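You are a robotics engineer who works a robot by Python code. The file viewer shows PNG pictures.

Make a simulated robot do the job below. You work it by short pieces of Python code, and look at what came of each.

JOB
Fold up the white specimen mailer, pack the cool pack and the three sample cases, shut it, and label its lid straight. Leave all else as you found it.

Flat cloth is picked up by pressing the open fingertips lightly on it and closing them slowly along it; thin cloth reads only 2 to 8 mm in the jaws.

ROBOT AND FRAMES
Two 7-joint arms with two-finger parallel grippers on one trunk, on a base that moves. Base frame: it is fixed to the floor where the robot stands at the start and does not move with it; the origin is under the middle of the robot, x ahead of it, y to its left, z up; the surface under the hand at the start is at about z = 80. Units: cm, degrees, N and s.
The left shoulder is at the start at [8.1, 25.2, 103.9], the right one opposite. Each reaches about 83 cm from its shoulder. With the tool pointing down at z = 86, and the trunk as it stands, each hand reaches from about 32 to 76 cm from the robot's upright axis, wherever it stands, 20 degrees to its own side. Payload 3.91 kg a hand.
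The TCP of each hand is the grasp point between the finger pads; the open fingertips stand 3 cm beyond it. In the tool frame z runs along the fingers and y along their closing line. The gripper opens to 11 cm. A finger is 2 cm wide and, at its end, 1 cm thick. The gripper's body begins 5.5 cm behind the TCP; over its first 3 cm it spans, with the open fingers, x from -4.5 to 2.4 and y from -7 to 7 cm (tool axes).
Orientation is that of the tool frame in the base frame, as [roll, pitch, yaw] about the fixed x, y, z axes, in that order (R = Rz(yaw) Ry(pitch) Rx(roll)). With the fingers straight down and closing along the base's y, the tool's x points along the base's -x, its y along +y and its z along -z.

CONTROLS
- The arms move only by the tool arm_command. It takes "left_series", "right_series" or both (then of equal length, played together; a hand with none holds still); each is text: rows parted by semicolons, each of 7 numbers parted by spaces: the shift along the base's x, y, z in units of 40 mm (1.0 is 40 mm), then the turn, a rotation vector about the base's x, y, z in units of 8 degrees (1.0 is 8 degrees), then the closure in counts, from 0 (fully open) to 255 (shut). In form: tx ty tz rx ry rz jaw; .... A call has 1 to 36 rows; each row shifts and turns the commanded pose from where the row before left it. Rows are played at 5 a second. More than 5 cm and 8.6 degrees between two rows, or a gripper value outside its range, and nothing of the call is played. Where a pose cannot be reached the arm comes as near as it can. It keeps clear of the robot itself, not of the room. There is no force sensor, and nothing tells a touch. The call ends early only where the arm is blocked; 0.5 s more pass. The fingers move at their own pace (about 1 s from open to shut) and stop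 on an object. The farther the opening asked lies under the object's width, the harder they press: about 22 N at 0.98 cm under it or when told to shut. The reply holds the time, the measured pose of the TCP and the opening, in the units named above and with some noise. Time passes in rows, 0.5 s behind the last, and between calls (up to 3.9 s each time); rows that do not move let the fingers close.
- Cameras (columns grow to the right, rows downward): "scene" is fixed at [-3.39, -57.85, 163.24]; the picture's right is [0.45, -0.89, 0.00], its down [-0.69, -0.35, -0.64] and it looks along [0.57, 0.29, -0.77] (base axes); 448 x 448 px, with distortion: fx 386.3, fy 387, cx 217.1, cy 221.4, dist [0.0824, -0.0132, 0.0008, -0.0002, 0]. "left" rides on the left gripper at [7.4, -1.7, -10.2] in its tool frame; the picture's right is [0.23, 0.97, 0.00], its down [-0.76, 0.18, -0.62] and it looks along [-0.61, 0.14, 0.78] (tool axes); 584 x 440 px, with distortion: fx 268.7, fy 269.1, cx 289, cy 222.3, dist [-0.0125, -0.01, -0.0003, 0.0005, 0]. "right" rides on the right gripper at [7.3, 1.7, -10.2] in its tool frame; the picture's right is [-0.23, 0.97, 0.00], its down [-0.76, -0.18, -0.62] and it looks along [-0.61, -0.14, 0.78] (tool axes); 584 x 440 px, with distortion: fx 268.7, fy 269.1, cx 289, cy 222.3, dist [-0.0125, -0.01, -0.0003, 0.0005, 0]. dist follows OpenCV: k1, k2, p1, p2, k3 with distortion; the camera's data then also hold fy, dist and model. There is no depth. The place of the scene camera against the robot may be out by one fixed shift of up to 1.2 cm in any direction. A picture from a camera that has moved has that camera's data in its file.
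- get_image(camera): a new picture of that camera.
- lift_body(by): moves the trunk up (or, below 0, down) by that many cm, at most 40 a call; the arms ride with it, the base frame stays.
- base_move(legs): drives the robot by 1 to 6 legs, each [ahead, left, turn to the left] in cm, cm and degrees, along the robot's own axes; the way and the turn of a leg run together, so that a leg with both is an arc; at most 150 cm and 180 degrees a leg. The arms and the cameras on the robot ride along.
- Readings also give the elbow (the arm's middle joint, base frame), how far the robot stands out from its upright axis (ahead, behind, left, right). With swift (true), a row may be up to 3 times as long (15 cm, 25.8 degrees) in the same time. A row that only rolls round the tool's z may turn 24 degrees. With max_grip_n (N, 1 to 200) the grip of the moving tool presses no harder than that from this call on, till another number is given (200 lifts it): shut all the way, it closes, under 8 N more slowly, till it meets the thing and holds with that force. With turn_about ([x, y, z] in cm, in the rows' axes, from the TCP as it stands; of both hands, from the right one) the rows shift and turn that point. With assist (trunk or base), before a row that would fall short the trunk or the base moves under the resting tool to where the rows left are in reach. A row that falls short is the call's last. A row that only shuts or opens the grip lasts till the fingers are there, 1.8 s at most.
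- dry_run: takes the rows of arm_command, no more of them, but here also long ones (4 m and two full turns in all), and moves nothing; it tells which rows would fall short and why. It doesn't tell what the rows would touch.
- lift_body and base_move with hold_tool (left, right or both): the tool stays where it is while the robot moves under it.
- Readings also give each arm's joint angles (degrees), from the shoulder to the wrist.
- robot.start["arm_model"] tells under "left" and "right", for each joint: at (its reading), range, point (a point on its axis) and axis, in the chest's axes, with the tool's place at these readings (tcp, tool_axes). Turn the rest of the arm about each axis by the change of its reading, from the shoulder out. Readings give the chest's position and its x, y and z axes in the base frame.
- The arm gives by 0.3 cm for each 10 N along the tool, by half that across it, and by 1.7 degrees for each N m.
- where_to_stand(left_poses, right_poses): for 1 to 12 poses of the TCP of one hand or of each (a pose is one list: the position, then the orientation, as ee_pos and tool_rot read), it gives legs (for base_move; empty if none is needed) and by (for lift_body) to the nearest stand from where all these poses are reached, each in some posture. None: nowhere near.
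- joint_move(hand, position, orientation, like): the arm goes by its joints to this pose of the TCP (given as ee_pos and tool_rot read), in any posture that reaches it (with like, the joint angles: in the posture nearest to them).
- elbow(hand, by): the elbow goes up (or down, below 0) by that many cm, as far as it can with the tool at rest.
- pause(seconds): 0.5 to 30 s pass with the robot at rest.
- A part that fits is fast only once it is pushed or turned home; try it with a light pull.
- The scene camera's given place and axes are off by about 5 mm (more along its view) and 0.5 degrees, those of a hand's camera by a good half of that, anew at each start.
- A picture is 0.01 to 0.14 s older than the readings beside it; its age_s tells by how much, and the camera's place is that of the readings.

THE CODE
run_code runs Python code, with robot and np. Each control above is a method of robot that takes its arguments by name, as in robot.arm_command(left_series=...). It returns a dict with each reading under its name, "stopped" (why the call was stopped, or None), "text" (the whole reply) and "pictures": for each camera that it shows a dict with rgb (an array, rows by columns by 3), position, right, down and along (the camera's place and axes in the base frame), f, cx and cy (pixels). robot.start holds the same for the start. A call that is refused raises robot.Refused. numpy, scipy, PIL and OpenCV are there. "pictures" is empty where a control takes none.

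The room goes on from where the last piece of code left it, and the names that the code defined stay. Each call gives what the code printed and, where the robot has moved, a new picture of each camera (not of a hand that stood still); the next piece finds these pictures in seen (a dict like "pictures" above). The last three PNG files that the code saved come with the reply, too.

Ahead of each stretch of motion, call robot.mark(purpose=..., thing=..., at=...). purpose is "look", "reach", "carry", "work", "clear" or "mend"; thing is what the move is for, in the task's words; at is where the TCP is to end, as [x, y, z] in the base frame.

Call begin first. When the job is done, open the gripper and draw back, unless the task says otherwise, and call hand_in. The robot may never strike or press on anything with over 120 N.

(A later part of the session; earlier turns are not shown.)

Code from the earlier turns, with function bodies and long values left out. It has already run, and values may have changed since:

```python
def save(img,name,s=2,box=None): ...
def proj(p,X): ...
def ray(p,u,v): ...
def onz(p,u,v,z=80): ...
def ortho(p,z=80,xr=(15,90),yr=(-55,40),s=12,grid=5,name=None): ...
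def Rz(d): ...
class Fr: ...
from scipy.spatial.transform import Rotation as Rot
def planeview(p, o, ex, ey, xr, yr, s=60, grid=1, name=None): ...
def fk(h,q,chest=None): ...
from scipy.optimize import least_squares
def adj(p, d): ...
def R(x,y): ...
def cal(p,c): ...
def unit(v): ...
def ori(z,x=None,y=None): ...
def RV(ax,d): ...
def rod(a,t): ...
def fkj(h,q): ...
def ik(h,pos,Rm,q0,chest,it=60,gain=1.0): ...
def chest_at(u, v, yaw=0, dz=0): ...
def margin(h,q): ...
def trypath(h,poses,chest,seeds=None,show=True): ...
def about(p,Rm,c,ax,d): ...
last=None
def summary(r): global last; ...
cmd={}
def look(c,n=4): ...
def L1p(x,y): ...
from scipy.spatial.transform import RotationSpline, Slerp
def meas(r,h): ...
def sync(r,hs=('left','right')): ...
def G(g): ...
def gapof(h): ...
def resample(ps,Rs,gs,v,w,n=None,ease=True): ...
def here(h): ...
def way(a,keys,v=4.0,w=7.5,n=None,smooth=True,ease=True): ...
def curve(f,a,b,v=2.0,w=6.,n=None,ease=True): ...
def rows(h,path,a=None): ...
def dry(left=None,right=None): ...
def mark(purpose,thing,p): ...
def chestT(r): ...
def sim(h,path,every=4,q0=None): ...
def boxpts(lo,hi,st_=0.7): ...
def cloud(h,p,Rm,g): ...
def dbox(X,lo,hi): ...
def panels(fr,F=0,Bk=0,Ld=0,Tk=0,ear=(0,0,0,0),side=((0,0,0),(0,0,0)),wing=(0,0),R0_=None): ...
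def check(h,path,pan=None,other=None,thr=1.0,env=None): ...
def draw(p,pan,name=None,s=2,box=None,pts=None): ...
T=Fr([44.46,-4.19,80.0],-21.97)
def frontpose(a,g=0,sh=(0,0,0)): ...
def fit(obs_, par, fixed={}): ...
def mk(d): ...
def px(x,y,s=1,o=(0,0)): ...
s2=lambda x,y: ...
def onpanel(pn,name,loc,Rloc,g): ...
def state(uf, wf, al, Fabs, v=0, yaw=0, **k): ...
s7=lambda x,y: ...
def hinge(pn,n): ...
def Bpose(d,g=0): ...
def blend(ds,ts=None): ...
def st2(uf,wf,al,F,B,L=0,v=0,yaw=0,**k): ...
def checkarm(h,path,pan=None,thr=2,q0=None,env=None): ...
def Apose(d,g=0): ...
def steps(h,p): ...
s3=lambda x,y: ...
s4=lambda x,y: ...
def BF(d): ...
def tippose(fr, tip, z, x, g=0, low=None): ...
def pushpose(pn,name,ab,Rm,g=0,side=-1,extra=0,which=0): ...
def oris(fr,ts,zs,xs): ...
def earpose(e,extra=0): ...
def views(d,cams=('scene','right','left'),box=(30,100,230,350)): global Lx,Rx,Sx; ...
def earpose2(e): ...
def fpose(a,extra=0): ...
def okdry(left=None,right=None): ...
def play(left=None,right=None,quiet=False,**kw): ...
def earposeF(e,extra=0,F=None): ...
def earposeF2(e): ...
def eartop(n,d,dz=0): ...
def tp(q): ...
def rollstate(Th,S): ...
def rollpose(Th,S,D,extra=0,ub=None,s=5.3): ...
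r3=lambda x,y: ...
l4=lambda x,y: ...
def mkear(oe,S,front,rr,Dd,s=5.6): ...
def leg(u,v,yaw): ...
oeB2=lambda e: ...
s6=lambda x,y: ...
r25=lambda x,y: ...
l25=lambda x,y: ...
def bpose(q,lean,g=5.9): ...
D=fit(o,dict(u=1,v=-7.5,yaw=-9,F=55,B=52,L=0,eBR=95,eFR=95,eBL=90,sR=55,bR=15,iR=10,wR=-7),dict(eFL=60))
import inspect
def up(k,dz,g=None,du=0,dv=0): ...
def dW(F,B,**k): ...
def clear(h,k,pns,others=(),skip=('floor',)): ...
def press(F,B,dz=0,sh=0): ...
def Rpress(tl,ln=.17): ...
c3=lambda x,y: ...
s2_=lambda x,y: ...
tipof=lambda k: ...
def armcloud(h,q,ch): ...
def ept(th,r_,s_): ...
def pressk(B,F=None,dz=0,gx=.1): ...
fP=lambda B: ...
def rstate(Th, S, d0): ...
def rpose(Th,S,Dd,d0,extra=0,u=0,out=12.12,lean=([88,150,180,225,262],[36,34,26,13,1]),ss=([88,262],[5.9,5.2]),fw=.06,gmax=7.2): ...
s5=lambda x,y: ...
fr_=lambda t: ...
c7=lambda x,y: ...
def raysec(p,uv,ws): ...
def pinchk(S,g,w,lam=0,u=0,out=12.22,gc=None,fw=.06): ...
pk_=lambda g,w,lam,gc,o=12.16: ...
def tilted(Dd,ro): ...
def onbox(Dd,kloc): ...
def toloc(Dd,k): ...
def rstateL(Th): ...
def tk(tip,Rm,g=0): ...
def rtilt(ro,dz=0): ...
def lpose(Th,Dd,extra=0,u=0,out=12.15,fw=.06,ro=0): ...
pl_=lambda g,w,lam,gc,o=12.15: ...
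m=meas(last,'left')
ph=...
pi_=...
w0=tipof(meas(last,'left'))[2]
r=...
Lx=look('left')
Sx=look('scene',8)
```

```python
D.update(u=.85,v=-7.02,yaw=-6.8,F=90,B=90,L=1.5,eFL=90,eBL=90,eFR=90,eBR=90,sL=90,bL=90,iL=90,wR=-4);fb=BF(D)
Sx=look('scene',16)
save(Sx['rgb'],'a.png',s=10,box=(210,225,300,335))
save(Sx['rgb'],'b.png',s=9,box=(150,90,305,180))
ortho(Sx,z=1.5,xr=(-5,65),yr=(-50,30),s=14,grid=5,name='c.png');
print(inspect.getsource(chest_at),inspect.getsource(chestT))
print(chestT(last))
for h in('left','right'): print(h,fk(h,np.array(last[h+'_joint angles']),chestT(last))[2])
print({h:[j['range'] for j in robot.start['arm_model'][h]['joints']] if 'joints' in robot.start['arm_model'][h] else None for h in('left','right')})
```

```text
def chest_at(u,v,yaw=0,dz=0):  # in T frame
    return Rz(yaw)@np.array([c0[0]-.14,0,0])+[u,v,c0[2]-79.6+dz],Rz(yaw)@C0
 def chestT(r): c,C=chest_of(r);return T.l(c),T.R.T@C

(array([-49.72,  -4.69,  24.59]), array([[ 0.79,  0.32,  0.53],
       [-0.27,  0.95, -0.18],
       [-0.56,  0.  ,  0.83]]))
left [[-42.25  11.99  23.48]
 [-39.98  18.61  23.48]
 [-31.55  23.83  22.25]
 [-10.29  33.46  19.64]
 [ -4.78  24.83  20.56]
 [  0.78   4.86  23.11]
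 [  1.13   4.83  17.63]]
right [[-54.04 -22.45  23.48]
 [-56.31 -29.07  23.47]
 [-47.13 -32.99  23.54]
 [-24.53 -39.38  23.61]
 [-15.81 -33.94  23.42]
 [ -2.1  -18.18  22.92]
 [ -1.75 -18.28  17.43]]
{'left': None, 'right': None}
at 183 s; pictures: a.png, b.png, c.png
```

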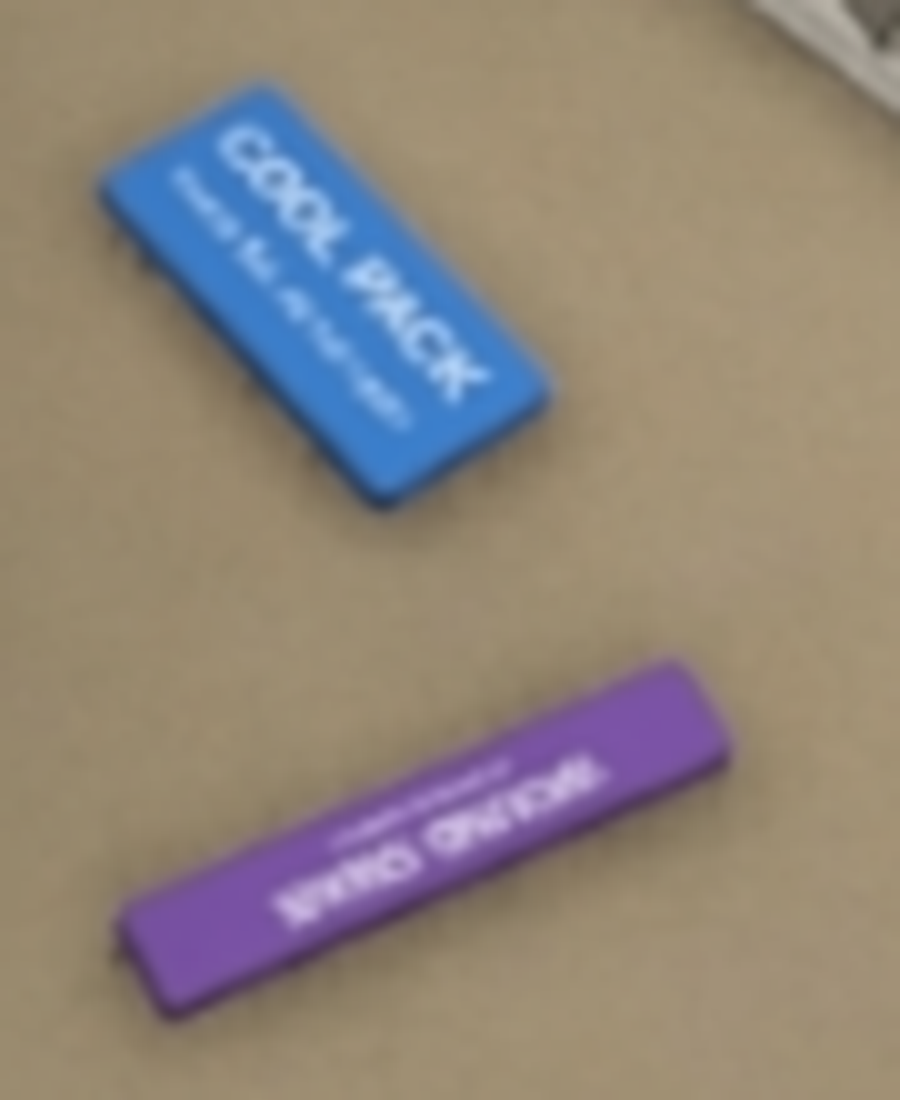

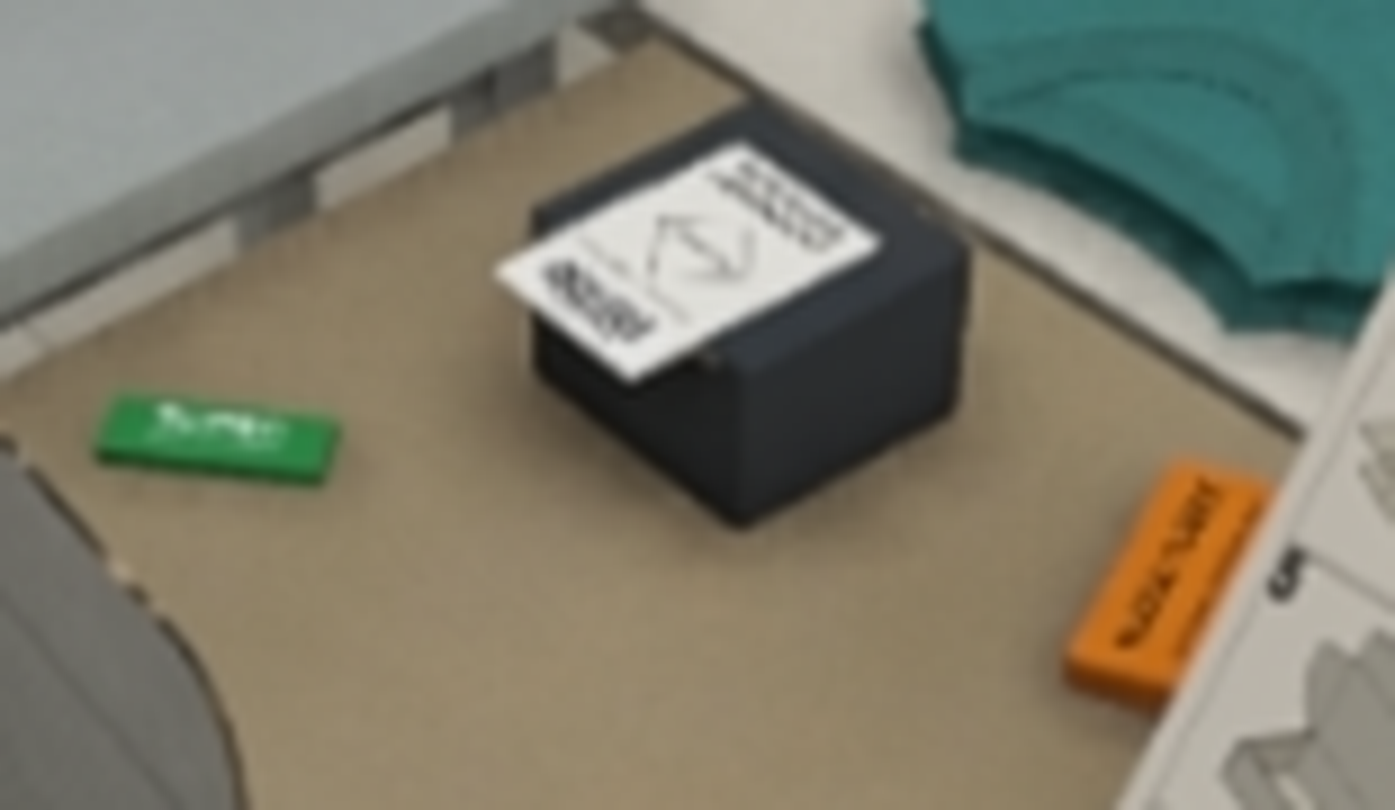

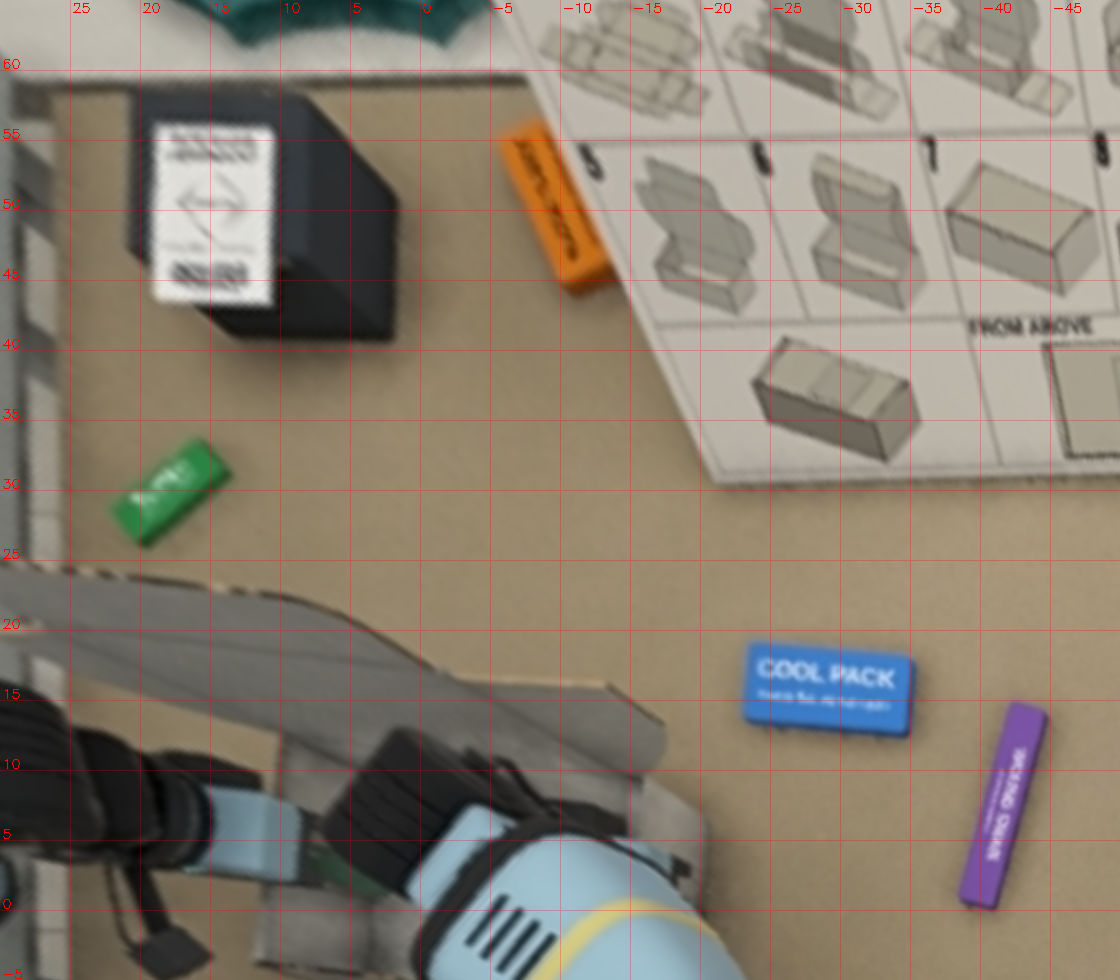

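```python
def cub(x): 
    f=Fr([x[0],x[1],0],x[2]);return f,x[3],x[4],x[5]
def fitcub(obs,x0,prior=None,free=range(6)):
    x0=np.array(x0,float);free=list(free)
    def full(y): x=x0.copy();x[free]=y;return x
    def rs(y):
        x=full(y);f,l,w_,h=cub(x);out=[]
        for p,uv,c in obs: out+=list(proj(p,f.w([c[0]*l/2,c[1]*w_/2,c[2]*h]))[0]-uv)
        return out
    s=least_squares(rs,x0[free],loss='soft_l1');print(full(s.x).round(2),'res',np.round(s.fun,1));return full(s.x)
a10=lambda x,y:px(x,y,10,(210,225));b9=lambda x,y:px(x,y,9,(150,90))
IT={}
IT['cool']=fitcub([(Sx,a10(93,178),(1,1,1)),(Sx,a10(265,75),(1,-1,1)),(Sx,a10(559,386),(-1,-1,1)),(Sx,a10(385,494),(-1,1,1)),(Sx,a10(385,520),(-1,1,0))],[16,-29,85,12,5.5,1.5])
IT['swab']=fitcub([(Sx,a10(113,916),(-1,1,1)),(Sx,a10(676,653),(1,1,1)),(Sx,a10(738,745),(1,-1,1)),(Sx,a10(175,1005),(-1,-1,1)),(Sx,a10(172,1030),(-1,-1,0)),(Sx,a10(730,772),(1,-1,0))],[7,-42,-15,15,2.6,1.5])
IT['green']=fitcub([(Sx,b9(117,390),(-1,1,1)),(Sx,b9(346,415),(1,1,1)),(Sx,b9(328,468),(1,-1,1)),(Sx,b9(93,445),(-1,-1,1)),(Sx,b9(96,467),(-1,-1,0)),(Sx,b9(327,489),(1,-1,0))],[30,18,-50,8.5,3.5,1.2])
IT['orange']=fitcub([(Sx,b9(1062,655),(-1,1,1)),(Sx,b9(1180,452),(1,1,1)),(Sx,b9(1062,688),(-1,1,0))],[50,-10,25,11,4.8,1.5],free=[0,1,2,3,5])
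IT['disp']=fitcub([(Sx,b9(738,370),(-1,-1,1)),(Sx,b9(738,532),(-1,-1,0)),(Sx,b9(975,245),(1,-1,1)),(Sx,b9(960,412),(1,-1,0)),(Sx,b9(533,207),(-1,1,1)),(Sx,b9(533,372),(-1,1,0)),(Sx,b9(757,95),(1,1,1))],[47,8,0,10,12,7])
hl=IT['disp'][5]+.05
LB=np.array([onz(Sx,*b9(*q_),hl) for q_ in((494,272),(742,140),(884,241),(630,384))]);print(LB.round(2))
def rpyof(Rm): return [round(float(a),1) for a in Rot.from_matrix(T.R@Rm).as_euler('xyz',degrees=True)]
def posel(k): return [round(float(a),1) for a in T.w(k[0])]+rpyof(k[1])
def grasp(x,pitch=0,flip=False,w=.45,g=None,du=0):
    f=Fr([x[0],x[1],0],x[2]+(180 if flip else 0));Rm=f.R@ori([np.sin(np.radians(pitch)),0,-np.cos(np.radians(pitch))],x=[-1,0,0])
    tip=f.w([du,0,w+abs(np.sin(np.radians(pitch)))]);return (tip-3*Rm[:,2],Rm,x[4]+3 if g is None else g)
for pt_ in (0,30):
    r=robot.where_to_stand(left_poses=[posel(grasp(IT['orange'],pt_))]);print(pt_,r['text'])
print(robot.start['arm_model']['left'] if isinstance(robot.start['arm_model']['left'],str) else str(robot.start['arm_model'])[:1800])
```

```text
[ 16.22 -28.82  85.38  11.86   5.53   1.04] res [ 0.2 -0.1 -0.1  0.1  0.  -0.3  0.1  0.3 -0.2 -0. ]
[  7.73 -41.47 -14.8   14.61   2.57   1.22] res [ 0.6 -0.6  0.1  0.2 -0.1 -0.  -0.3  0.4 -0.2  0.2 -0.  -0.2]
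[ 30.6   18.77 -49.73   8.56   3.14   0.93] res [-0.2 -0.  -0.1 -0.1 -0.1  0.2  0.1 -0.   0.1 -0.2  0.2  0.1]
[51.04 -9.84 23.95 11.71  4.8   1.47] res [ 0.3  0.  -0.  -0.  -0.3 -0. ]
[47.28  8.82 -1.84 10.74 11.66  7.16] res [ 0.5 -0.1 -0.2  0.1 -0.   0.1 -0.2 -0.1 -0.3  0.   0.1 -0.   0.3  0. ]
[[38.7  12.75  7.21]
 [50.46 12.81  7.21]
 [50.22  5.1   7.21]
 [38.27  5.03  7.21]]
0 legs: [[37.5, -7.5, 0.0], [0.0, 0.0, -15.0]]
by: 10.0
30 legs: [[37.5, -15.0, 0.0]]
by: 0.0
{'left': {'at': [129.01, 14.79, -70.16, 103.11, -79.6, 109.3, -88.97], 'range': [[-66.0, 170.0], [-23.0, 147.0], [-147.0, 147.0], [2.0, 144.0], [-164.0, 164.0], [-115.0, 115.0], [-172.0, 172.0]], 'point': [[2.0, 18.2, 0.0], [2.0, 25.2, 0.0], [9.5, 27.75, 6.08], [26.92, 30.97, 21.5], [27.17, 21.82, 26.17], [23.06, 2.11, 31.73], [26.1, 2.11, 27.15]], 'axis': [[0.0, -1.0, 0.0], [-0.6294, 0.0, 0.7771], [-0.7513, -0.2553, -0.6086], [0.6594, -0.3281, -0.6764], [0.1967, 0.9437, -0.266], [0.8327, -0.0176, 0.5534], [-0.5535, 0.0, 0.8328]], 'slides': [False, False, False, False, False, False, False], 'tcp': [33.57, 2.11, 15.91], 'tool_axes': [[-0.8328, -0.0004, -0.5535], [-0.0004, 1.0, -0.0002], [0.5535, 0.0, -0.8328]]}, 'right': {'at': [92.62, 77.58, -32.61, 127.33, 101.63, -115.17, 49.03], 'range': [[-66.0, 170.0], [-23.0, 147.0], [-147.0, 147.0], [2.0, 144.0], [-164.0, 164.0], [-115.0, 115.0], [-172.0, 172.0]], 'point': [[2.0, -18.2, 0.0], [2.0, -25.2, 0.0], [4.14, -34.95, 0.1], [10.61, -57.35, 2.92], [14.54, -52.75, 11.23], [19.91, -38.45, 25.48], [22.97, -38.46, 20.91]], 'axis': [[0.0, -1.0, 0.0], [0.0457, 0.0, -0.999], [0.2148, -0.9766, 0.0098], [-0.8465, -0.1811, 0.5007], [0.2571, 0.6844, 0.6823], [0.6274, -0.6552, 0.4208], [0.5559, -0.0015, -0.8312]], 'slides': [False, False, False, False, False, False, False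], 'tcp': [30.47, -38.48, 9.69], 'tool_axes': [[-0.8312, -0.0006, -0.5559], [0.0004, 1.0, -0.0016], [0.5559, -0.0015, -0.8312]]}}
at 183 s; pictures: scene
```

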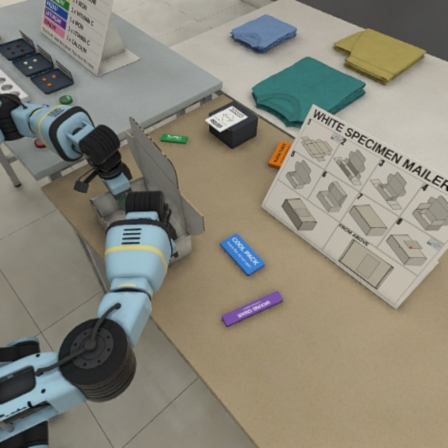

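```python
save(Sx['rgb'],'a.png',s=4.5,box=(0,150,230,448))
print('leg foot',onz(Sx,119,311,-80),'other',onz(Sx,107,298,-80),onz(Sx,18,185,-80))
print('card bl',onz(Sx,*px(785,622,3),0),'br',onz(Sx,*px(1190,928,3),0))
d_=ray(Sx,*px(940,313,3));p_=Sx['position']
for vv in (-20,-21,-22): print('card top-left if v=',vv,p_+d_*(vv-p_[1])/d_[1])
print(robot.start['text'] if 'text' in robot.start else robot.start.keys())
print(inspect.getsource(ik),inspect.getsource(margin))
```

```text
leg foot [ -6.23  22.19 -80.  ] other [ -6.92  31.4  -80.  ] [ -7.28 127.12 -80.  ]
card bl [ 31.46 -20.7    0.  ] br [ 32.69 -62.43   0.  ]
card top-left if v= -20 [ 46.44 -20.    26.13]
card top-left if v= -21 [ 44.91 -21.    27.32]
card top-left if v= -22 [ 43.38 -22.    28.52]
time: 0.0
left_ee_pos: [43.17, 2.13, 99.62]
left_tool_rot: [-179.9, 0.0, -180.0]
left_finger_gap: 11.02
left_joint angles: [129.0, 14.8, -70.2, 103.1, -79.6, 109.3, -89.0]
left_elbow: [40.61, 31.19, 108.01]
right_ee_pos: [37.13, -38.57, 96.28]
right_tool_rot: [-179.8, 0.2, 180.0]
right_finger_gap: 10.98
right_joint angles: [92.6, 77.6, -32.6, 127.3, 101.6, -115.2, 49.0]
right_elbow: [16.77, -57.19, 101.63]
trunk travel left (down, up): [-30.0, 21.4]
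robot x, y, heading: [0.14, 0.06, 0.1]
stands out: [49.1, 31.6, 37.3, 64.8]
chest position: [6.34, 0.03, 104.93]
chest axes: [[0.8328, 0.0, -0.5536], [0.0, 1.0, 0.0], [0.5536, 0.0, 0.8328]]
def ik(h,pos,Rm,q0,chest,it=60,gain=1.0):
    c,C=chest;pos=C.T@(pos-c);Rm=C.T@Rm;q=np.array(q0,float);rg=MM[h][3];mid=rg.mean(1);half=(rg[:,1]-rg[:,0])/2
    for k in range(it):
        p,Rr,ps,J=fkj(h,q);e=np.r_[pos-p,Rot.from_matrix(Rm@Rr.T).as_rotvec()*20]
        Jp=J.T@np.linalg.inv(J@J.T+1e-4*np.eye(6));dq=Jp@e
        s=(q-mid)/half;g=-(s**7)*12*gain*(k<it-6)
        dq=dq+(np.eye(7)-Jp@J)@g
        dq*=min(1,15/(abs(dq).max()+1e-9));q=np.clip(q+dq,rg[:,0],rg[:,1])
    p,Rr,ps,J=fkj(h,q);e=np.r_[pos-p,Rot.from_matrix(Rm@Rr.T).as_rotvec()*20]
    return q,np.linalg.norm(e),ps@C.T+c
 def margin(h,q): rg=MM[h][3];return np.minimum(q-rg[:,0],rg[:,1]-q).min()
at 183 s; pictures: a.png
```

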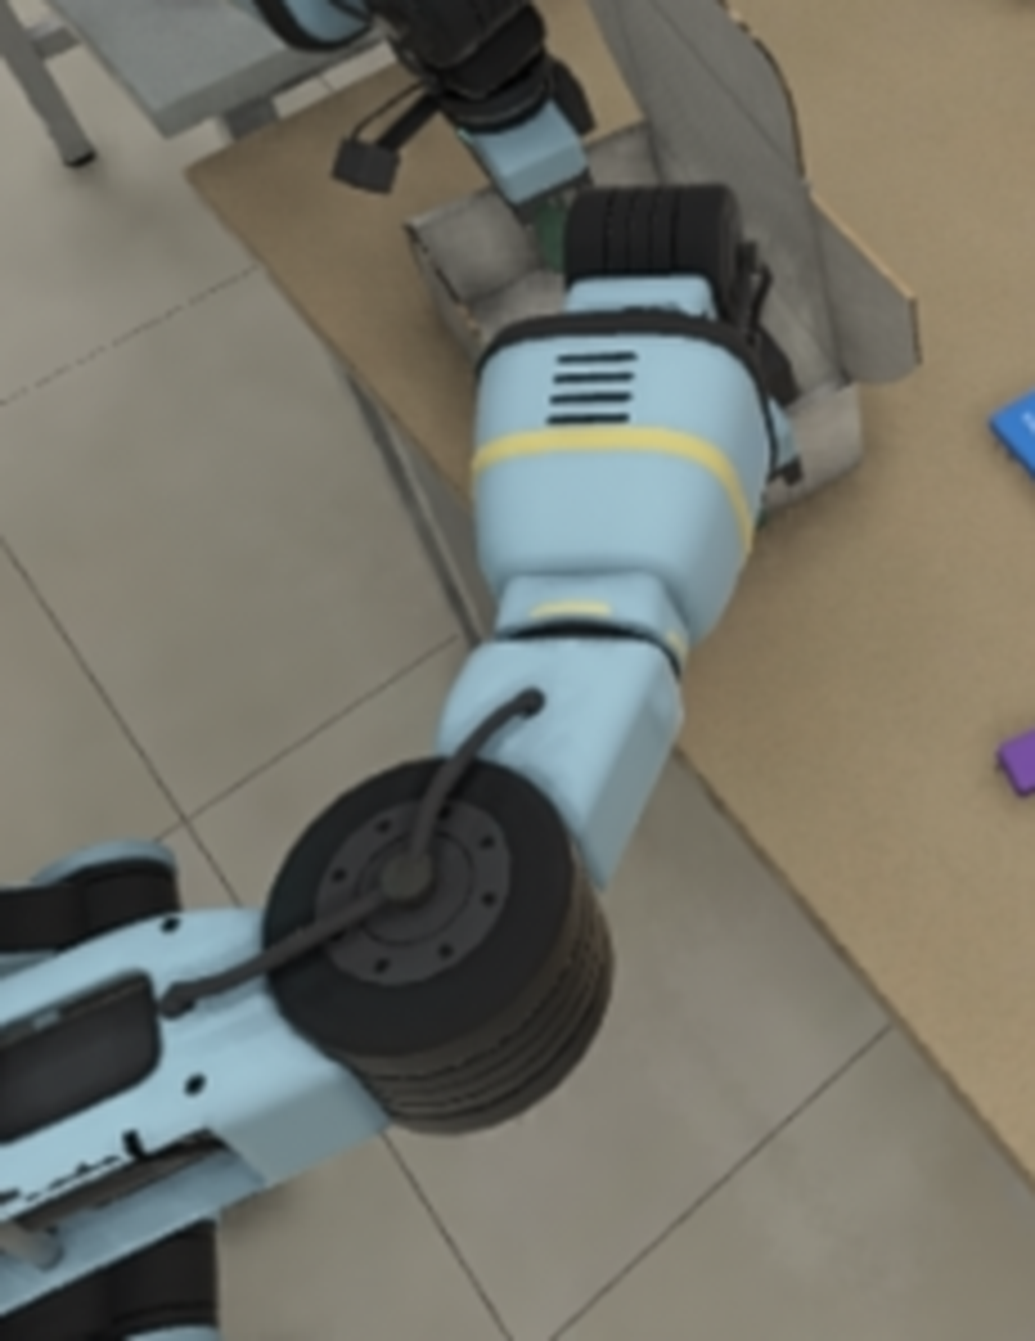

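```python
def blk(x): 
    return (Rz(x[2]),np.array([x[0],x[1],0.]),np.array([-x[3]/2,-x[4]/2,0]),np.array([x[3]/2,x[4]/2,x[5]]))
e1=unit([1.23,-41.7,0]);e2=np.array([13.45,0,27.3]);e2=unit(e2-e1*(e1@e2));Rc=np.array([e1,e2,np.cross(e1,e2)]).T
e3=np.array([-13.45,0,27.3]);e3=unit(e3-e1*(e1@e3));Rc2=np.array([e1,e3,np.cross(e1,e3)]).T
FIX={'card':(Rc,np.array([31.46,-20.7,0]),np.array([0,0,-.3]),np.array([41.8,30.6,.3])),'card2':(Rc2,np.array([58.3,-20.3,0]),np.array([0,0,-.3]),np.array([41.8,30.6,.3])),'disp':blk(IT['disp'])}
ENV={'table':([-11.4,-120,-3],[60,27.2,0]),'grey':([-11.8,28.6,0],[64,120,3.4]),'greyitems':([-3,36,3],[60,100,6.5])}
def simc(h,path,ch,q0,pan=None,every=4,thr=3,name=''):
    q=np.array(q0,float);mm=999;me=0;out={}
    for i,(p,Rm,g) in enumerate(path):
        q,e,ps=ik(h,p,Rm,q,ch,it=12,gain=.5);mm=min(mm,margin(h,q));me=max(me,e)
        if every and(i%every==0 or i==len(path)-1): print('  ',i,q.round(0),'e%.1f'%e,'elbow',ps[3].round(0))
        cl=armcloud(h,q,ch);X=np.array([c[0] for c in cl]);rad=np.array([c[1] for c in cl])
        pn=pan(i) if callable(pan) else pan
        ds={n:(dbox(X,*b)-rad).min() for n,b in ENV.items()}
        for n,(Rr,o,lo,hi) in (pn or {}).items(): ds[n]=(dbox((X-o)@Rr,lo,hi)-rad).min()
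        for n,d in ds.items():
            if d<thr and d<out.get(n,[9])[0]: out[n]=(d,i)
    print(name,h,'margin %.0f err %.2f'%(mm,me),'end',q.round(0),'arm near',{k:'%.1f@%d'%v for k,v in out.items()});return q
print(chest_at(-56.14,-2.5,-19.03)[0],chestT(last)[0])
SA=(-42,-8,-15);SB=(-35,-4,-45)
chA=chest_at(*SA);chB=chest_at(*SB)
DF=dict(D,u=9,v=-42,yaw=-45);fF=BF(DF)
def inbox(f,u,v,yaw,pitch=0,w=.45,g=3):
    c=f.w([u,v,0]);return grasp([c[0],c[1],f.yaw+yaw,0,0,0],pitch,w=w,g=g)
def upk(k,dz,g=None,d=(0,0)): return (k[0]+[d[0],d[1],dz],k[1],k[2] if g is None else g)
qR=last['right_joint angles'];qL=last['left_joint angles']
kc=grasp(IT['cool'],8,w=.25);kcp=inbox(fb,.6,5.9,0,8);ks=grasp(IT['swab'],15,w=.25);ksp=inbox(fb,.3,-4.3,-42,15)
kg=pinchk('R',.9,3,0);kg2=onbox(DF,toloc(D,kg))
pnA=dict(mk(D),**FIX)
P=way(upk(kc,12,d=(-4,-5)),[upk(kc,4),kc]);q=simc('right',P,chA,[124,4,-92,72,87,-87,-30],pnA,0,name='cool');check('right',P,pnA,thr=2)
P=way(kc,[upk(kc,5),(np.array([6,-35,14.]),kc[1]),(np.array([-2,-24,14.]),Rz(45)@kcp[1]),upk(kcp,10,d=(-1,-5)),upk(kcp,5),kcp]);q=simc('right',P,chA,q,pnA,0,name='carry');check('right',P,pnA,thr=1.5)
P=way(kcp,[upk(kcp,9),upk(ks,10,d=(-8,8)),upk(ks,4),ks]);q=simc('right',P,chA,q,pnA,0,name='swab');check('right',P,pnA,thr=1.5)
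P=way(ks,[upk(ks,10,d=(-6,5)),upk(ksp,10,d=(-1,-2)),upk(ksp,5),ksp]);q=simc('right',P,chA,q,pnA,0,name='carry');check('right',P,pnA,thr=1.5)
P=way(kg,[kg2]);q=simc('right',P,chA,q,FIX,0,name='slide')
pnB=dict(mk(DF),**FIX)
ko=grasp(IT['orange'],20,w=.25,du=-1.5);kop=inbox(fF,.6-1.5,5.9,0,20,w=1.5);kgr=grasp(IT['green'],10,w=.25);kgp=inbox(fF,.6,5.9,0,10,w=3)
P=way(upk(ko,12,d=(-15,0)),[upk(ko,4),ko]);q=simc('left',P,chB,[113,50,-76,107,-99,96,-60],pnB,0,name='orange');check('left',P,pnB,thr=3)
P=way(ko,[upk(ko,8,d=(-5,0)),(np.array([18,-16,14.]),None),upk(kop,10,d=(-4,10)),upk(kop,8),kop]);q=simc('left',P,chB,q,pnB,0,name='carry');check('left',P,pnB,thr=1.5)
P=way(kop,[upk(kop,9),upk(kop,10,d=(-2,14)),upk(kgr,8),kgr]);q=simc('left',P,chB,q,pnB,0,name='green');check('left',P,pnB,thr=1.5)
qLB=q
```

```text
[-50.28  -4.52  25.33] [-49.72  -4.69  24.59]
cool right margin 21 err 0.00 end [122.  14. -90.  66.  94. -83. -49.] arm near {}
right near: {'body-wingR': '1.96@1(1-1)', 'finger-table': '0.25@4(4-4)'}
carry right margin 7 err 0.00 end [128. -16. -97.  82.  88. -82.  91.] arm near {'tuck': '2.9@20'}
right near: {'body-wingR': '1.31@2(2-12)', 'finger-table': '0.45@21(21-21)', 'finger-floor': '0.25@21(21-21)', 'body-fearL': '1.49@21(21-21)', 'body-outerL': '1.02@21(21-21)', 'body-bridgeL': '0.92@21(21-21)', 'body-innerL': '1.02@21(21-21)'}
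swab right margin 7 err 0.00 end [125.  42. -96. 105.  76. -78.  65.] arm near {'tuck': '2.9@0'}
right near: {'finger-table': '0.25@15(15-15)'}
carry right margin 17 err 0.00 end [ 133.   -6. -102.   98.   87.  -87.  137.] arm near {}
right near: {'body-wingR': '0.71@5(5-7)', 'body-lid': '0.73@11(7-13)', 'finger-table': '0.45@13(13-13)', 'finger-floor': '0.25@13(13-13)', 'body-front': '0.75@13(13-13)'}
slide right margin 28 err 0.00 end [130.  55. -97. 106.  90. -87.  81.] arm near {}
orange left margin 8 err 0.00 end [ 121.   51.  -92.   59. -109.   82. -101.] arm near {}
left near: {'body-card': '1.11@2(1-5)', 'body-card2': '2.32@4(3-5)', 'cam-card': '-0.03@6(3-6)', 'wrist-card': '0.87@5(3-6)', 'wrist-card2': '1.65@4(3-6)', 'finger-table': '0.25@6(5-6)'}
carry left margin 10 err 0.00 end [ 128.   29.  -98.  104. -108.   78. -103.] arm near {}
left near: {'cam-card': '0.23@0(0-1)', 'wrist-card': '0.92@0(0-0)', 'body-card': '1.29@3(2-3)', 'finger-floor': '1.30@24(24-24)', 'body-outerL': '1.36@24(24-24)', 'body-bridgeL': '1.26@24(24-24)', 'body-innerL': '1.36@24(24-24)'}
green left margin 0 err 6.67 end [ 124.  115.  -94.  109.  -90.   77. -172.] arm near {}
left near: {'finger-table': '0.25@20(20-20)'}
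at 183 s; pictures: none, as the robot has not moved
```

```python
pn_=mk(dict(D,L=3));Rl,ol,_,_=pn_['lid']
planeview(Sx,ol,-Rl[:,1],-Rl[:,0],(-20,20),(-24,2),s=32,grid=2,name='a.png');
draw(Sx,pn_,'b.png',s=6,box=(80,100,230,290));
```

```text
at 183 s; pictures: a.png, b.png
```

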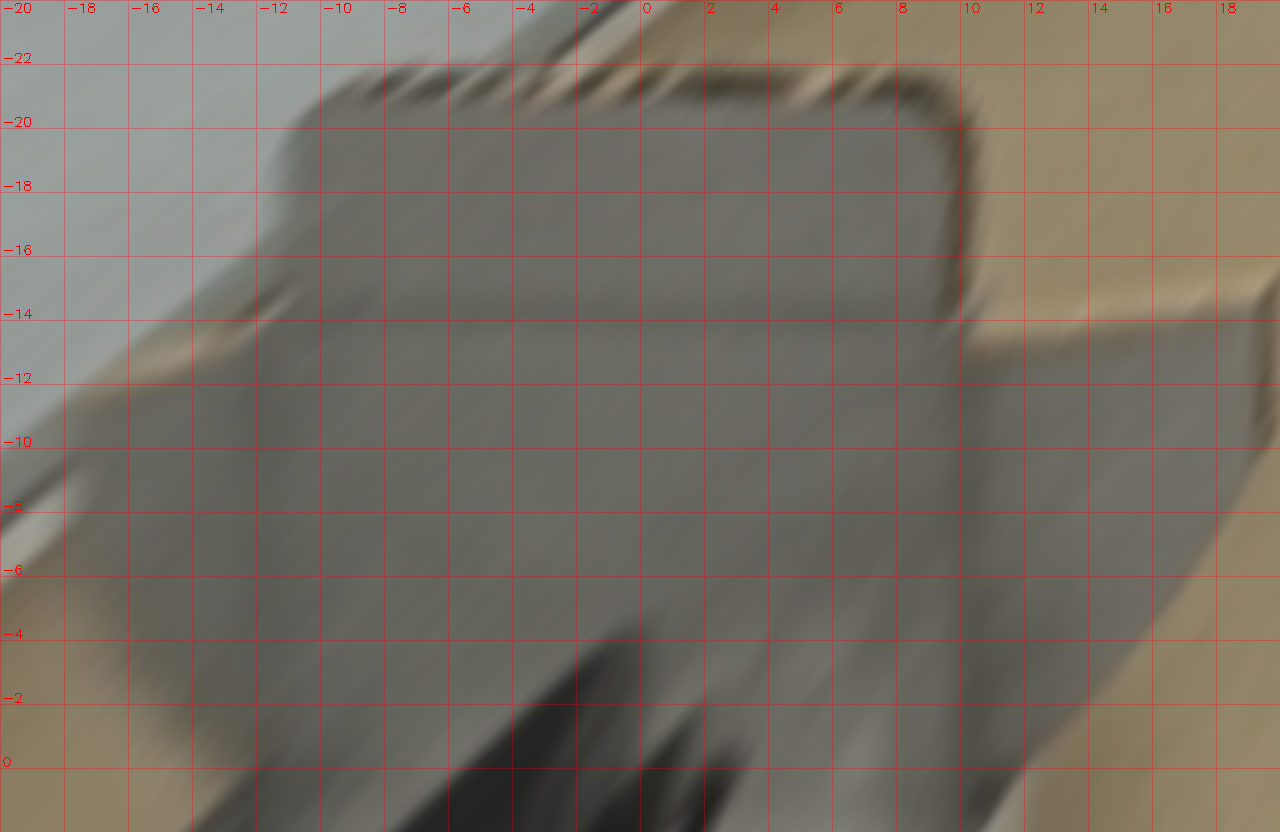

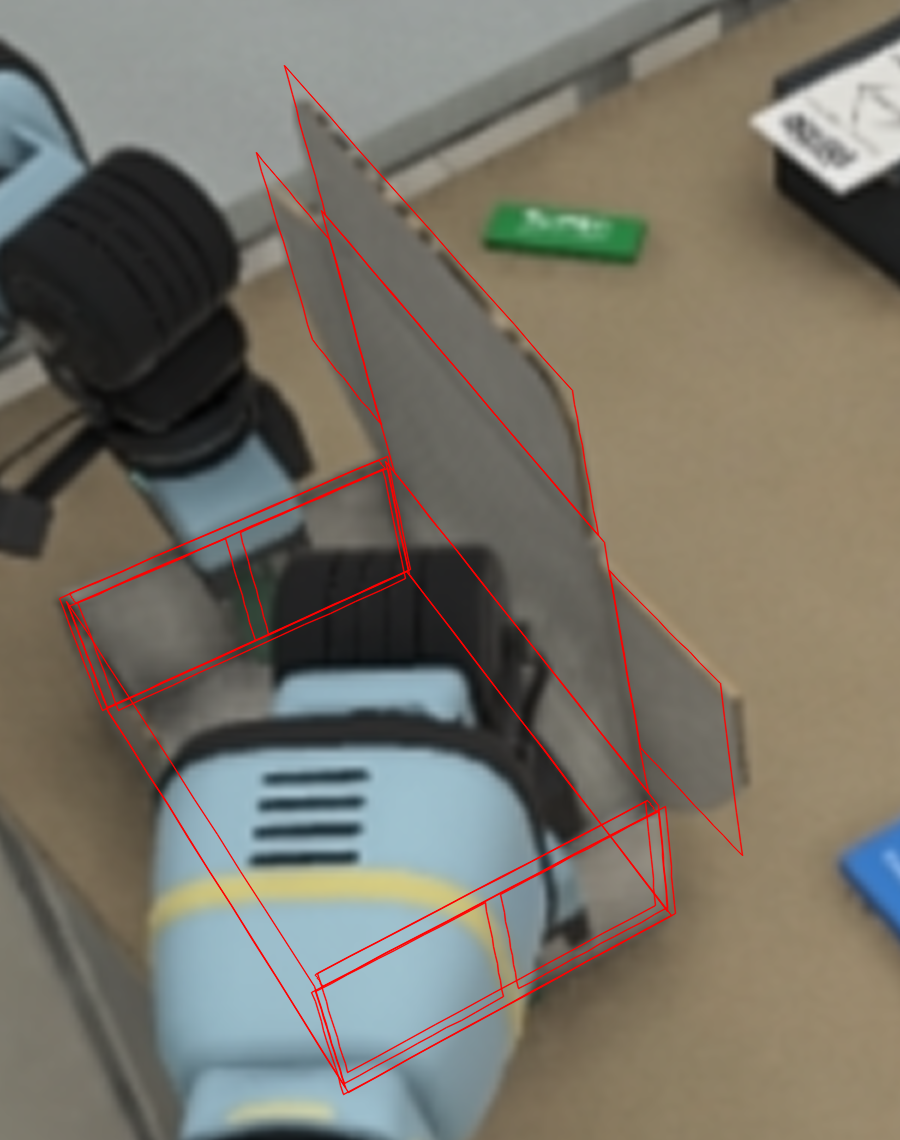

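```python
def wingk(S,Dd,g=0,x=11.0,s=4.6,lean=12,camin=None,back=0):
    # pinch from the wing's top edge; tips at (x,s) on the wing
    sg=1 if S=='L' else -1;Rp,o,_,_=mk(Dd)['wing'+S]
    ex=Rp[:,0];es=sg*Rp[:,1];ln=np.radians(lean)
    z=-(ex*np.cos(ln)+es*np.sin(ln));camin=(S=='L') if camin is None else camin
    Rm=ori(z,x=-es if camin else es);return (o+ex*x+es*s-(3+back)*z,Rm,g)
def wstate(Dd,t):
    # t 0..1 wings, 1..2 lid
    w=np.interp(t,[0,1,2],[0,95,95]);L=np.interp(t,[0,1,2],[2,6,48]);return dict(Dd,wL=w,wR=w,L=L)
for SB,fin in (((-31,-4,-45),(10,-41,-45)),((-32,-6,-40),(12,-40,-40))):
    chB=chest_at(*SB);DF=dict(D,u=fin[0],v=fin[1],yaw=fin[2]);fF=BF(DF);pnB=dict(mk(DF),**FIX)
    print('=====',SB)
    ko=grasp(IT['orange'],6,w=.25,du=-1.5);kop=inbox(fF,.6-1.5,5.9,0,6,w=1.5);kgr=grasp(IT['green'],0,True,w=.25);kgp=inbox(fF,-.5,5.3,90,0,w=3)
    P=way(upk(ko,10,d=(-15,4)),[upk(ko,4),ko]);q=simc('left',P,chB,[113,50,-76,107,-99,96,-60],pnB,0,name='orange');check('left',P,pnB,thr=3)
    P=way(ko,[upk(ko,8,d=(-5,3)),(np.array([18,-14,14.]),None),upk(kop,10,d=(-4,10)),upk(kop,8),kop]);q=simc('left',P,chB,q,pnB,0,name='carry');check('left',P,pnB,thr=1.5)
    P=way(kop,[upk(kop,9),upk(kop,10,d=(-2,14)),(np.array([22,0,14.]),Rz(90)@kop[1]),upk(kgr,8),kgr]);q=simc('left',P,chB,q,pnB,0,name='green');check('left',P,pnB,thr=1.5)
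    P=way(kgr,[upk(kgr,8),upk(kgp,10,d=(0,16)),upk(kgp,8),kgp]);q=simc('left',P,chB,q,pnB,0,name='carry');check('left',P,pnB,thr=1.5)
    ts=np.linspace(0,2,21)
    for S,h,q0 in(('L','left',q),('R','right',[130,55,-97,106,90,-87,0])):
        P=[wingk(S,wstate(DF,t)) for t in ts];pf=lambda i:dict(mk(wstate(DF,ts[i])),**FIX)
        q2=simc(h,[P[0]]*3+P,chB,q0,lambda i:pf(max(0,i-3)),4,name='wing');check(h,P,pf,thr=2)
```

```text
===== (-31, -4, -45)
orange left margin 10 err 0.00 end [ 120.   54.  -88.   59.  -97.   87. -105.] arm near {}
left near: {'cam-card': '1.17@5(3-6)', 'body-card2': '2.45@4(4-5)', 'finger-table': '0.25@6(5-6)'}
carry left margin 14 err 0.00 end [ 128.   25.  -97.   97.  -92.   82. -108.] arm near {}
left near: {'finger-table': '1.50@24(24-24)', 'finger-floor': '1.30@24(24-24)'}
green left margin 7 err 0.00 end [ 96. 115. -77. 115. -84.  74.  -5.] arm near {}
left near: {'finger-table': '0.25@32(32-32)'}
carry left margin 1 err 0.00 end [129.  22. -96.  89. -85.  86. -23.] arm near {}
left near: {'body-lid': '0.66@19(19-21)', 'body-wingL': '1.37@19(19-21)'}
   0 [138.  31. -87.  69. -74.  95. -49.] e0.0 elbow [23. -2. 32.]
   4 [140.  33. -89.  75. -73.  92. -37.] e0.0 elbow [24. -0. 33.]
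   8 [142.  38. -90.  92. -81.  87.  13.] e0.0 elbow [24.  2. 33.]
   12 [143.  34. -91.  98. -88.  89.  61.] e0.0 elbow [23. -0. 34.]
   16 [ 142.   36.  -91.  115. -103.   88.   84.] e0.0 elbow [24.  1. 33.]
   20 [ 138.   39.  -96.  132. -126.   89.  100.] e0.0 elbow [25.  2. 31.]
   23 [ 135.   37. -105.  140. -148.   95.  111.] e0.0 elbow [25.  1. 29.]
wing left margin 4 err 0.00 end [ 135.   37. -105.  140. -148.   95.  111.] arm near {}
left near: {'finger-wingL': '-0.10@20(0-20)', 'cam-tuck': '1.67@14(0-20)'}
   0 [138.  24. -86.  67. 105. -94. -44.] e0.0 elbow [-29. -57.  32.]
   4 [139.  27. -87.  73. 105. -92. -32.] e0.0 elbow [-31. -57.  32.]
   8 [141.  30. -88.  90.  98. -87.  18.] e0.0 elbow [-33. -58.  33.]
   12 [142.  25. -89.  94.  92. -90.  65.] e0.0 elbow [-30. -56.  34.]
   16 [142.  27. -91. 110.  78. -88.  89.] e0.0 elbow [-31. -57.  34.]
   20 [139.  28. -96. 127.  55. -92. 106.] e0.0 elbow [-31. -58.  32.]
   23 [ 135.   25. -104.  134.   35.  -99.  116.] e0.0 elbow [-30. -57.  30.]
wing right margin 10 err 0.00 end [ 135.   25. -104.  134.   35.  -99.  116.] arm near {}
right near: {'finger-wingR': '-0.10@1(0-20)', 'body-tuck': '1.25@15(8-20)'}
===== (-32, -6, -40)
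orange left margin 11 err 0.00 end [ 121.   45.  -89.   49.  -97.   86. -111.] arm near {}
left near: {'cam-card': '1.17@5(3-6)', 'body-card2': '2.45@4(4-5)', 'finger-table': '0.25@6(5-6)'}
carry left margin 15 err 0.00 end [ 128.   24.  -98.   95.  -92.   82. -109.] arm near {}
left near: {'finger-table': '1.50@23(23-23)', 'finger-floor': '1.30@23(23-23)'}
green left margin 8 err 0.00 end [103. 107. -78. 110. -87.  80.  -7.] arm near {}
left near: {'finger-table': '0.25@31(31-31)'}
carry left margin 4 err 0.00 end [129.  21. -96.  88. -85.  86. -24.] arm near {}
left near: {'body-lid': '0.67@19(18-21)', 'body-tuck': '1.44@18(18-18)', 'body-wingL': '1.37@19(19-21)'}
   0 [139.  30. -87.  68. -74.  95. -49.] e0.0 elbow [22. -0. 32.]
   4 [140.  32. -90.  74. -73.  91. -37.] e0.0 elbow [22.  2. 33.]
   8 [142.  37. -91.  91. -81.  86.  13.] e0.0 elbow [22.  4. 33.]
   12 [143.  32. -91.  97. -88.  89.  60.] e0.0 elbow [21.  2. 34.]
   16 [ 142.   35.  -92.  114. -103.   87.   84.] e0.0 elbow [22.  3. 33.]
   20 [ 138.   38.  -96.  131. -126.   89.  100.] e0.0 elbow [23.  4. 31.]
   23 [ 135.   36. -105.  139. -148.   95.  112.] e0.0 elbow [23.  3. 29.]
wing left margin 5 err 0.00 end [ 135.   36. -105.  139. -148.   95.  112.] arm near {}
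left near: {'finger-wingL': '-0.10@2(0-20)', 'cam-tuck': '1.67@10(0-20)'}
   0 [138.  24. -86.  66. 105. -95. -46.] e0.0 elbow [-26. -58.  32.]
   4 [139.  27. -87.  72. 105. -92. -33.] e0.0 elbow [-27. -59.  32.]
   8 [141.  31. -88.  89.  98. -87.  17.] e0.0 elbow [-29. -60.  33.]
   12 [142.  26. -90.  94.  91. -90.  64.] e0.0 elbow [-27. -58.  34.]
   16 [142.  28. -91. 110.  77. -88.  88.] e0.0 elbow [-28. -59.  34.]
   20 [139.  29. -96. 127.  55. -91. 104.] e0.0 elbow [-28. -60.  32.]
   23 [ 135.   27. -104.  134.   35.  -98.  115.] e0.0 elbow [-27. -59.  29.]
wing right margin 10 err 0.00 end [ 135.   27. -104.  134.   35.  -98.  115.] arm near {}
right near: {'finger-wingR': '-0.10@1(0-20)', 'body-tuck': '1.25@13(8-20)'}
at 183 s; pictures: none, as the robot has not moved
```

```python
SB=(-31,-4,-47);SC=(-36.5,1.9,-47);fin=(8,-43,-47)
chB=chest_at(*SB,dz=-.7);chC=chest_at(*SC,dz=-.7);DF=dict(D,u=fin[0],v=fin[1],yaw=fin[2]);fF=BF(DF)
def wstate(Dd,t):
    w=np.interp(t,[0,1,2],[0,95,95]);L=np.interp(t,[0,1,2],[2,6,46]);return dict(Dd,wL=w,wR=w,L=L)
ts=np.linspace(0,2,21);qe={}
for S,h,q0 in(('L','left',[129,22,-96,89,-85,86,-23]),('R','right',[130,55,-97,106,90,-87,0])):
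    P=[wingk(S,wstate(DF,t)) for t in ts];pf=lambda i:dict(mk(wstate(DF,ts[i])),**FIX)
    qe[h]=simc(h,[P[0]]*3+P,chC,q0,lambda i:pf(max(0,i-3)),8,name='wing')
lastL=wingk('L',wstate(DF,2))
for nm,xx in (('cam right',[0,-1,0]),('cam left',[0,1,0])):
    p_=np.radians(8);Rm=ori([np.cos(p_),0,-np.sin(p_)],x=xx);kl=(np.array([40.3,8.9,7.2])-3*Rm[:,2],Rm,2.5);kpre=(kl[0]-5*Rm[:,2],Rm,2.5)
    Rp=fF.R@ori([np.cos(.2),0,-np.sin(.2)],x=xx);kpl=(fF.w([-4.2,-1.8,9.2])-3*Rp[:,2],Rp,0)
    print(nm)
    for s in ([100,60,-60,120,-90,40,-20],[100,60,-60,120,90,-40,160],[100,60,-60,120,0,60,-90],[100,60,-60,120,-150,60,90],[100,60,-60,120,30,-60,-90]):
        q,e,ps=ik('left',kpre[0],kpre[1],s,chC);q2,e2,ps2=ik('left',kl[0],kl[1],q,chC);q3,e3,ps3=ik('left',kpl[0],kpl[1],q2,chC)
        print('  ',q.round(0),'%.1f'%e,ps[3].round(0),'|',q2.round(0),'%.1f'%e2,'|',q3.round(0),'%.1f'%e3,ps3[3].round(0))
```

```text
0 [138.   7. -89.  20. -76. 100. -74.] e0.0 elbow [ 10. -10.  32.]
   8 [141.  26. -92.  67. -80.  86.  -1.] e0.0 elbow [16. -0. 33.]
   16 [ 141.   29.  -93.   95. -102.   83.   72.] e0.0 elbow [17.  1. 33.]
   23 [ 133.   36. -101.  123. -144.   84.  100.] e0.0 elbow [19.  4. 28.]
wing left margin 15 err 0.00 end [ 133.   36. -101.  123. -144.   84.  100.] arm near {}
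   0 [ 138.   -1.  -88.   11.  102. -100.  -75.] e0.1 elbow [-25. -42.  32.]
   8 [ 138.  -23.  -92.    2.   92. -102.  -97.] e30.6 elbow [-19. -31.  31.]
   16 [ 141.  -23.  -85.    2.   98.  -90. -141.] e61.1 elbow [-19. -31.  33.]
   23 [  39.  -23. -101.    2.   84.  -62. -172.] e101.6 elbow [-36. -12.  -6.]
wing right margin 0 err 101.59 end [  39.  -23. -101.    2.   84.  -62. -172.] arm near {'tuck': '-3.5@18', 'lid': '-3.5@18', 'wingR': '-0.3@18', 'table': '-6.1@19', 'floor': '-5.2@20', 'front': '-5.4@20', 'fearR': '0.3@20', 'outerR': '0.4@20', 'bridgeR': '1.7@20', 'innerR': '0.2@20'}
cam right
   [  53.  100.  -53.  140. -164.   92.   28.] 12.9 [12. 35. 27.] | [ -12.  147.  -25.  127. -164.   82.   88.] 4.8 | [ -54.  147.   69.  121. -164.  105.   25.] 21.2 [19.  3. 24.]
   [ 155.  103. -145.  136.  -16.  -84.  172.] 6.7 [ 9. 38. 18.] | [ 148.   98. -139.  127.  -13.  -78.  172.] 8.5 | [ 59.  -5. -46. 114. -39. -76. 130.] 0.0 [-6. -2. -5.]
   [  80.   98.  -77.  141. -164.   91.   24.] 13.5 [11. 37. 25.] | [  58.   97.  -54.  130. -164.   84.   26.] 12.5 | [ 146.    0. -129.  114. -155.   91.   44.] 0.0 [  7. -11.  34.]
   [  64.   98.  -62.  140. -164.   92.   26.] 13.2 [12. 36. 26.] | [  18.  106.  -23.  130. -164.   84.   39.] 10.9 | [ -54.  147.   69.  121. -164.  105.   25.] 21.2 [19.  3. 24.]
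   [  70.   97.  -68.  136.  -12.  -88. -154.] 0.0 [12. 36. 25.] | [  50.   97.  -48.  127.  -10.  -81. -152.] 0.0 | [ 139.    5. -123.  114.   20.  -94. -143.] 0.0 [ 10. -10.  31.]
cam left
   [  82.  -23.   80.  137. -164.   57.   26.] 6.1 [ -4. -11.   3.] | [ 125.  -17.  118.  127. -162.   65.  -22.] 0.0 | [ 170.  -23.  147.  133.  -15.   74. -140.] 77.2 [ -5. -12.  44.]
   [142. -10. 135. 136.  20. -76. 140.] 0.0 [  6. -13.  32.] | [139.  -7. 131. 127.  18. -70. 140.] 0.0 | [170. -23. 147. 131. 164. -74.  38.] 76.4 [ -5. -12.  44.]
   [  61.   98.  -61.  136.  164.   89. -153.] 2.0 [12. 36. 26.] | [  60.   96.  -57.  127.  164.   80. -154.] 2.5 | [ 107.   15.  -92.  115.  164.   99. -172.] 5.7 [13. -6. 14.]
   [ 158.  111. -145.  143. -164.   82.  172.] 16.0 [ 6. 40. 16.] | [ 165.  107. -147.  132. -164.   75.  172.] 12.9 | [ 111.   16.  -96.  117. -164.   99.  172.] 10.5 [14. -6. 16.]
   [ 62.  98. -62. 136. -12. -88.  27.] 0.0 [12. 36. 26.] | [ 63.  96. -60. 127. -11. -80.  26.] 0.0 | [ 73.   6. -59. 114. -30. -87. -35.] 0.0 [ 3. -2. -1.]
at 183 s; pictures: none, as the robot has not moved
```

```python
def basepose(r=None):
    r=r or last;p=T.l(list(r['robot x, y, heading'][:2])+[80]);return (p[0],p[1],r['robot x, y, heading'][2]-T.yaw)
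def ride(k,S0,S1):
    Q=Rz(S1[2]-S0[2]);return (Q@(k[0]-[S0[0],S0[1],0])+[S1[0],S1[1],0],Q@k[1],k[2])
S0=basepose();SA=(-42,-5,-12);chA=chest_at(*SA,dz=-.7)
kc=grasp(IT['cool'],8,w=.25,g=8.5)
apR=upk(kc,8,d=(-2,-4));tR=ride(apR,SA,S0)
ko=grasp(IT['orange'],6,w=.25,du=-1.5,g=8);tL=ride((np.array([21,-5,17.]),ko[1],8),SB,S0)
print(tR[0],tL[0])
sync(last,['right']);r0=here('right');l0=here('left')
slR=Slerp([0,1],Rot.from_matrix([r0[1],tR[1]]));slL=Slerp([0,1],Rot.from_matrix([l0[1],tL[1]]))
pR=[(r0[0],r0[1],2.6)]*2+way((r0[0],r0[1],2.6),[(r0[0]+[0,0,5],r0[1],2.6),(r0[0]+[-.6,-.8,9.3],slR(.04).as_matrix(),2.8),(np.array([-4.5,-29,13.5]),slR(.45).as_matrix(),6),tR],v=4,w=8)
pL=way(l0,[(l0[0]+[0,0,5],l0[1],2.4),(l0[0]+[-.5,.6,9.2],slL(.04).as_matrix(),2.6),tL],v=4,w=8)
pnA=dict(mk(D),**FIX)
check('right',pR,pnA,other=pL,thr=1.2);check('left',pL,pnA,thr=1.2)
qR=simc('right',pR,chestT(last),last['right_joint angles'],pnA,0,thr=5);qL=simc('left',pL,chestT(last),last['left_joint angles'],pnA,0,thr=8)
for t in np.linspace(0,1,5):
    S=tuple(np.array(S0)*(1-t)+np.array(SA)*t)
    check('right',[ride(tR,S0,S)],pnA,thr=3);check('left',[ride(tL,S0,S)],pnA,thr=3)
simc('left',[ride(tL,S0,SA)],chA,qL,pnA,1,thr=9);simc('right',[ride(tR,S0,SA)],chA,qR,pnA,1,thr=9)
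dry(left=pL,right=pR);print(leg(*SA))
```

```text
[ -3.84 -37.41  11.36] [-9.74 21.   17.  ]
right near: {'finger-table': '0.94@0(0-1)', 'finger-floor': '0.74@0(0-1)', 'finger-fearR': '1.05@0(0-3)', 'finger-bearR': '1.05@0(0-3)', 'finger-outerR': '0.80@0(0-3)', 'finger-bridgeR': '0.90@0(0-3)', 'finger-innerR': '0.85@3(0-3)'}
left near: {'finger-fearL': '1.07@0(0-1)', 'finger-bearL': '1.07@0(0-1)', 'finger-outerL': '0.82@0(0-1)', 'finger-bridgeL': '0.82@1(0-1)', 'finger-innerL': '0.72@1(0-1)'}
 right margin 22 err 0.00 end [130.  30. -89.  78. 100. -90. -49.] arm near {}
 left margin 6 err 0.00 end [143.  81. -84. 132. -76. 109. -56.] arm near {'greyitems': '7.8@0', 'lid': '5.8@0', 'tuck': '5.7@1', 'wingL': '5.2@0'}
right near: {}
left near: {}
right near: {}
left near: {}
right near: {}
left near: {}
right near: {}
left near: {}
right near: {}
left near: {}
   0 [142.  80. -84. 131. -76. 109. -57.] e0.0 elbow [-14.  48.  27.]
 left margin 6 err 0.00 end [142.  80. -84. 131. -76. 109. -57.] arm near {}
   0 [130.  29. -89.  76. 101. -90. -50.] e0.0 elbow [-13. -51.  27.]
 right margin 25 err 0.00 end [130.  29. -89.  76. 101. -90. -50.] arm near {}
16 rows: every row is in reach
[14.3, 1.38, 7.03]
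at 183 s; pictures: scene
```

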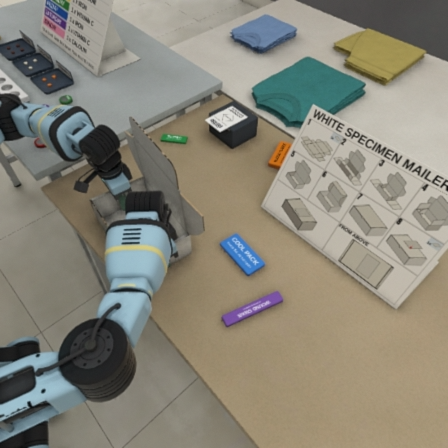

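```python
fr0=Fr([S0[0],S0[1],0],S0[2])
save(Sx['rgb'],'a.png',s=7,box=(0,320,110,448))
for nm,uv in (('pod a',(38,345)),('pod b',(41,362)),('pod c',(20,341)),('pod d',(60,400))):
    print(nm,[fr0.l(onz(Sx,*uv,z)).round(1) for z in(-80,-65,-55)])
```

```text
pod a [array([  4.7,  37.4, -80. ]), array([  9. ,  29.2, -65. ]), array([ 11.8,  23.8, -55. ])]
pod b [array([  5.2,  29.6, -80. ]), array([  9.4,  22.2, -65. ]), array([ 12.2,  17.2, -55. ])]
pod c [array([ -1.9,  42.1, -80. ]), array([  2.9,  33.5, -65. ]), array([  6.1,  27.8, -55. ])]
pod d [array([ 10.5,  11.9, -80. ]), array([ 14.2,   6.1, -65. ]), array([ 16.7,   2.3, -55. ])]
at 183 s; pictures: a.png
```

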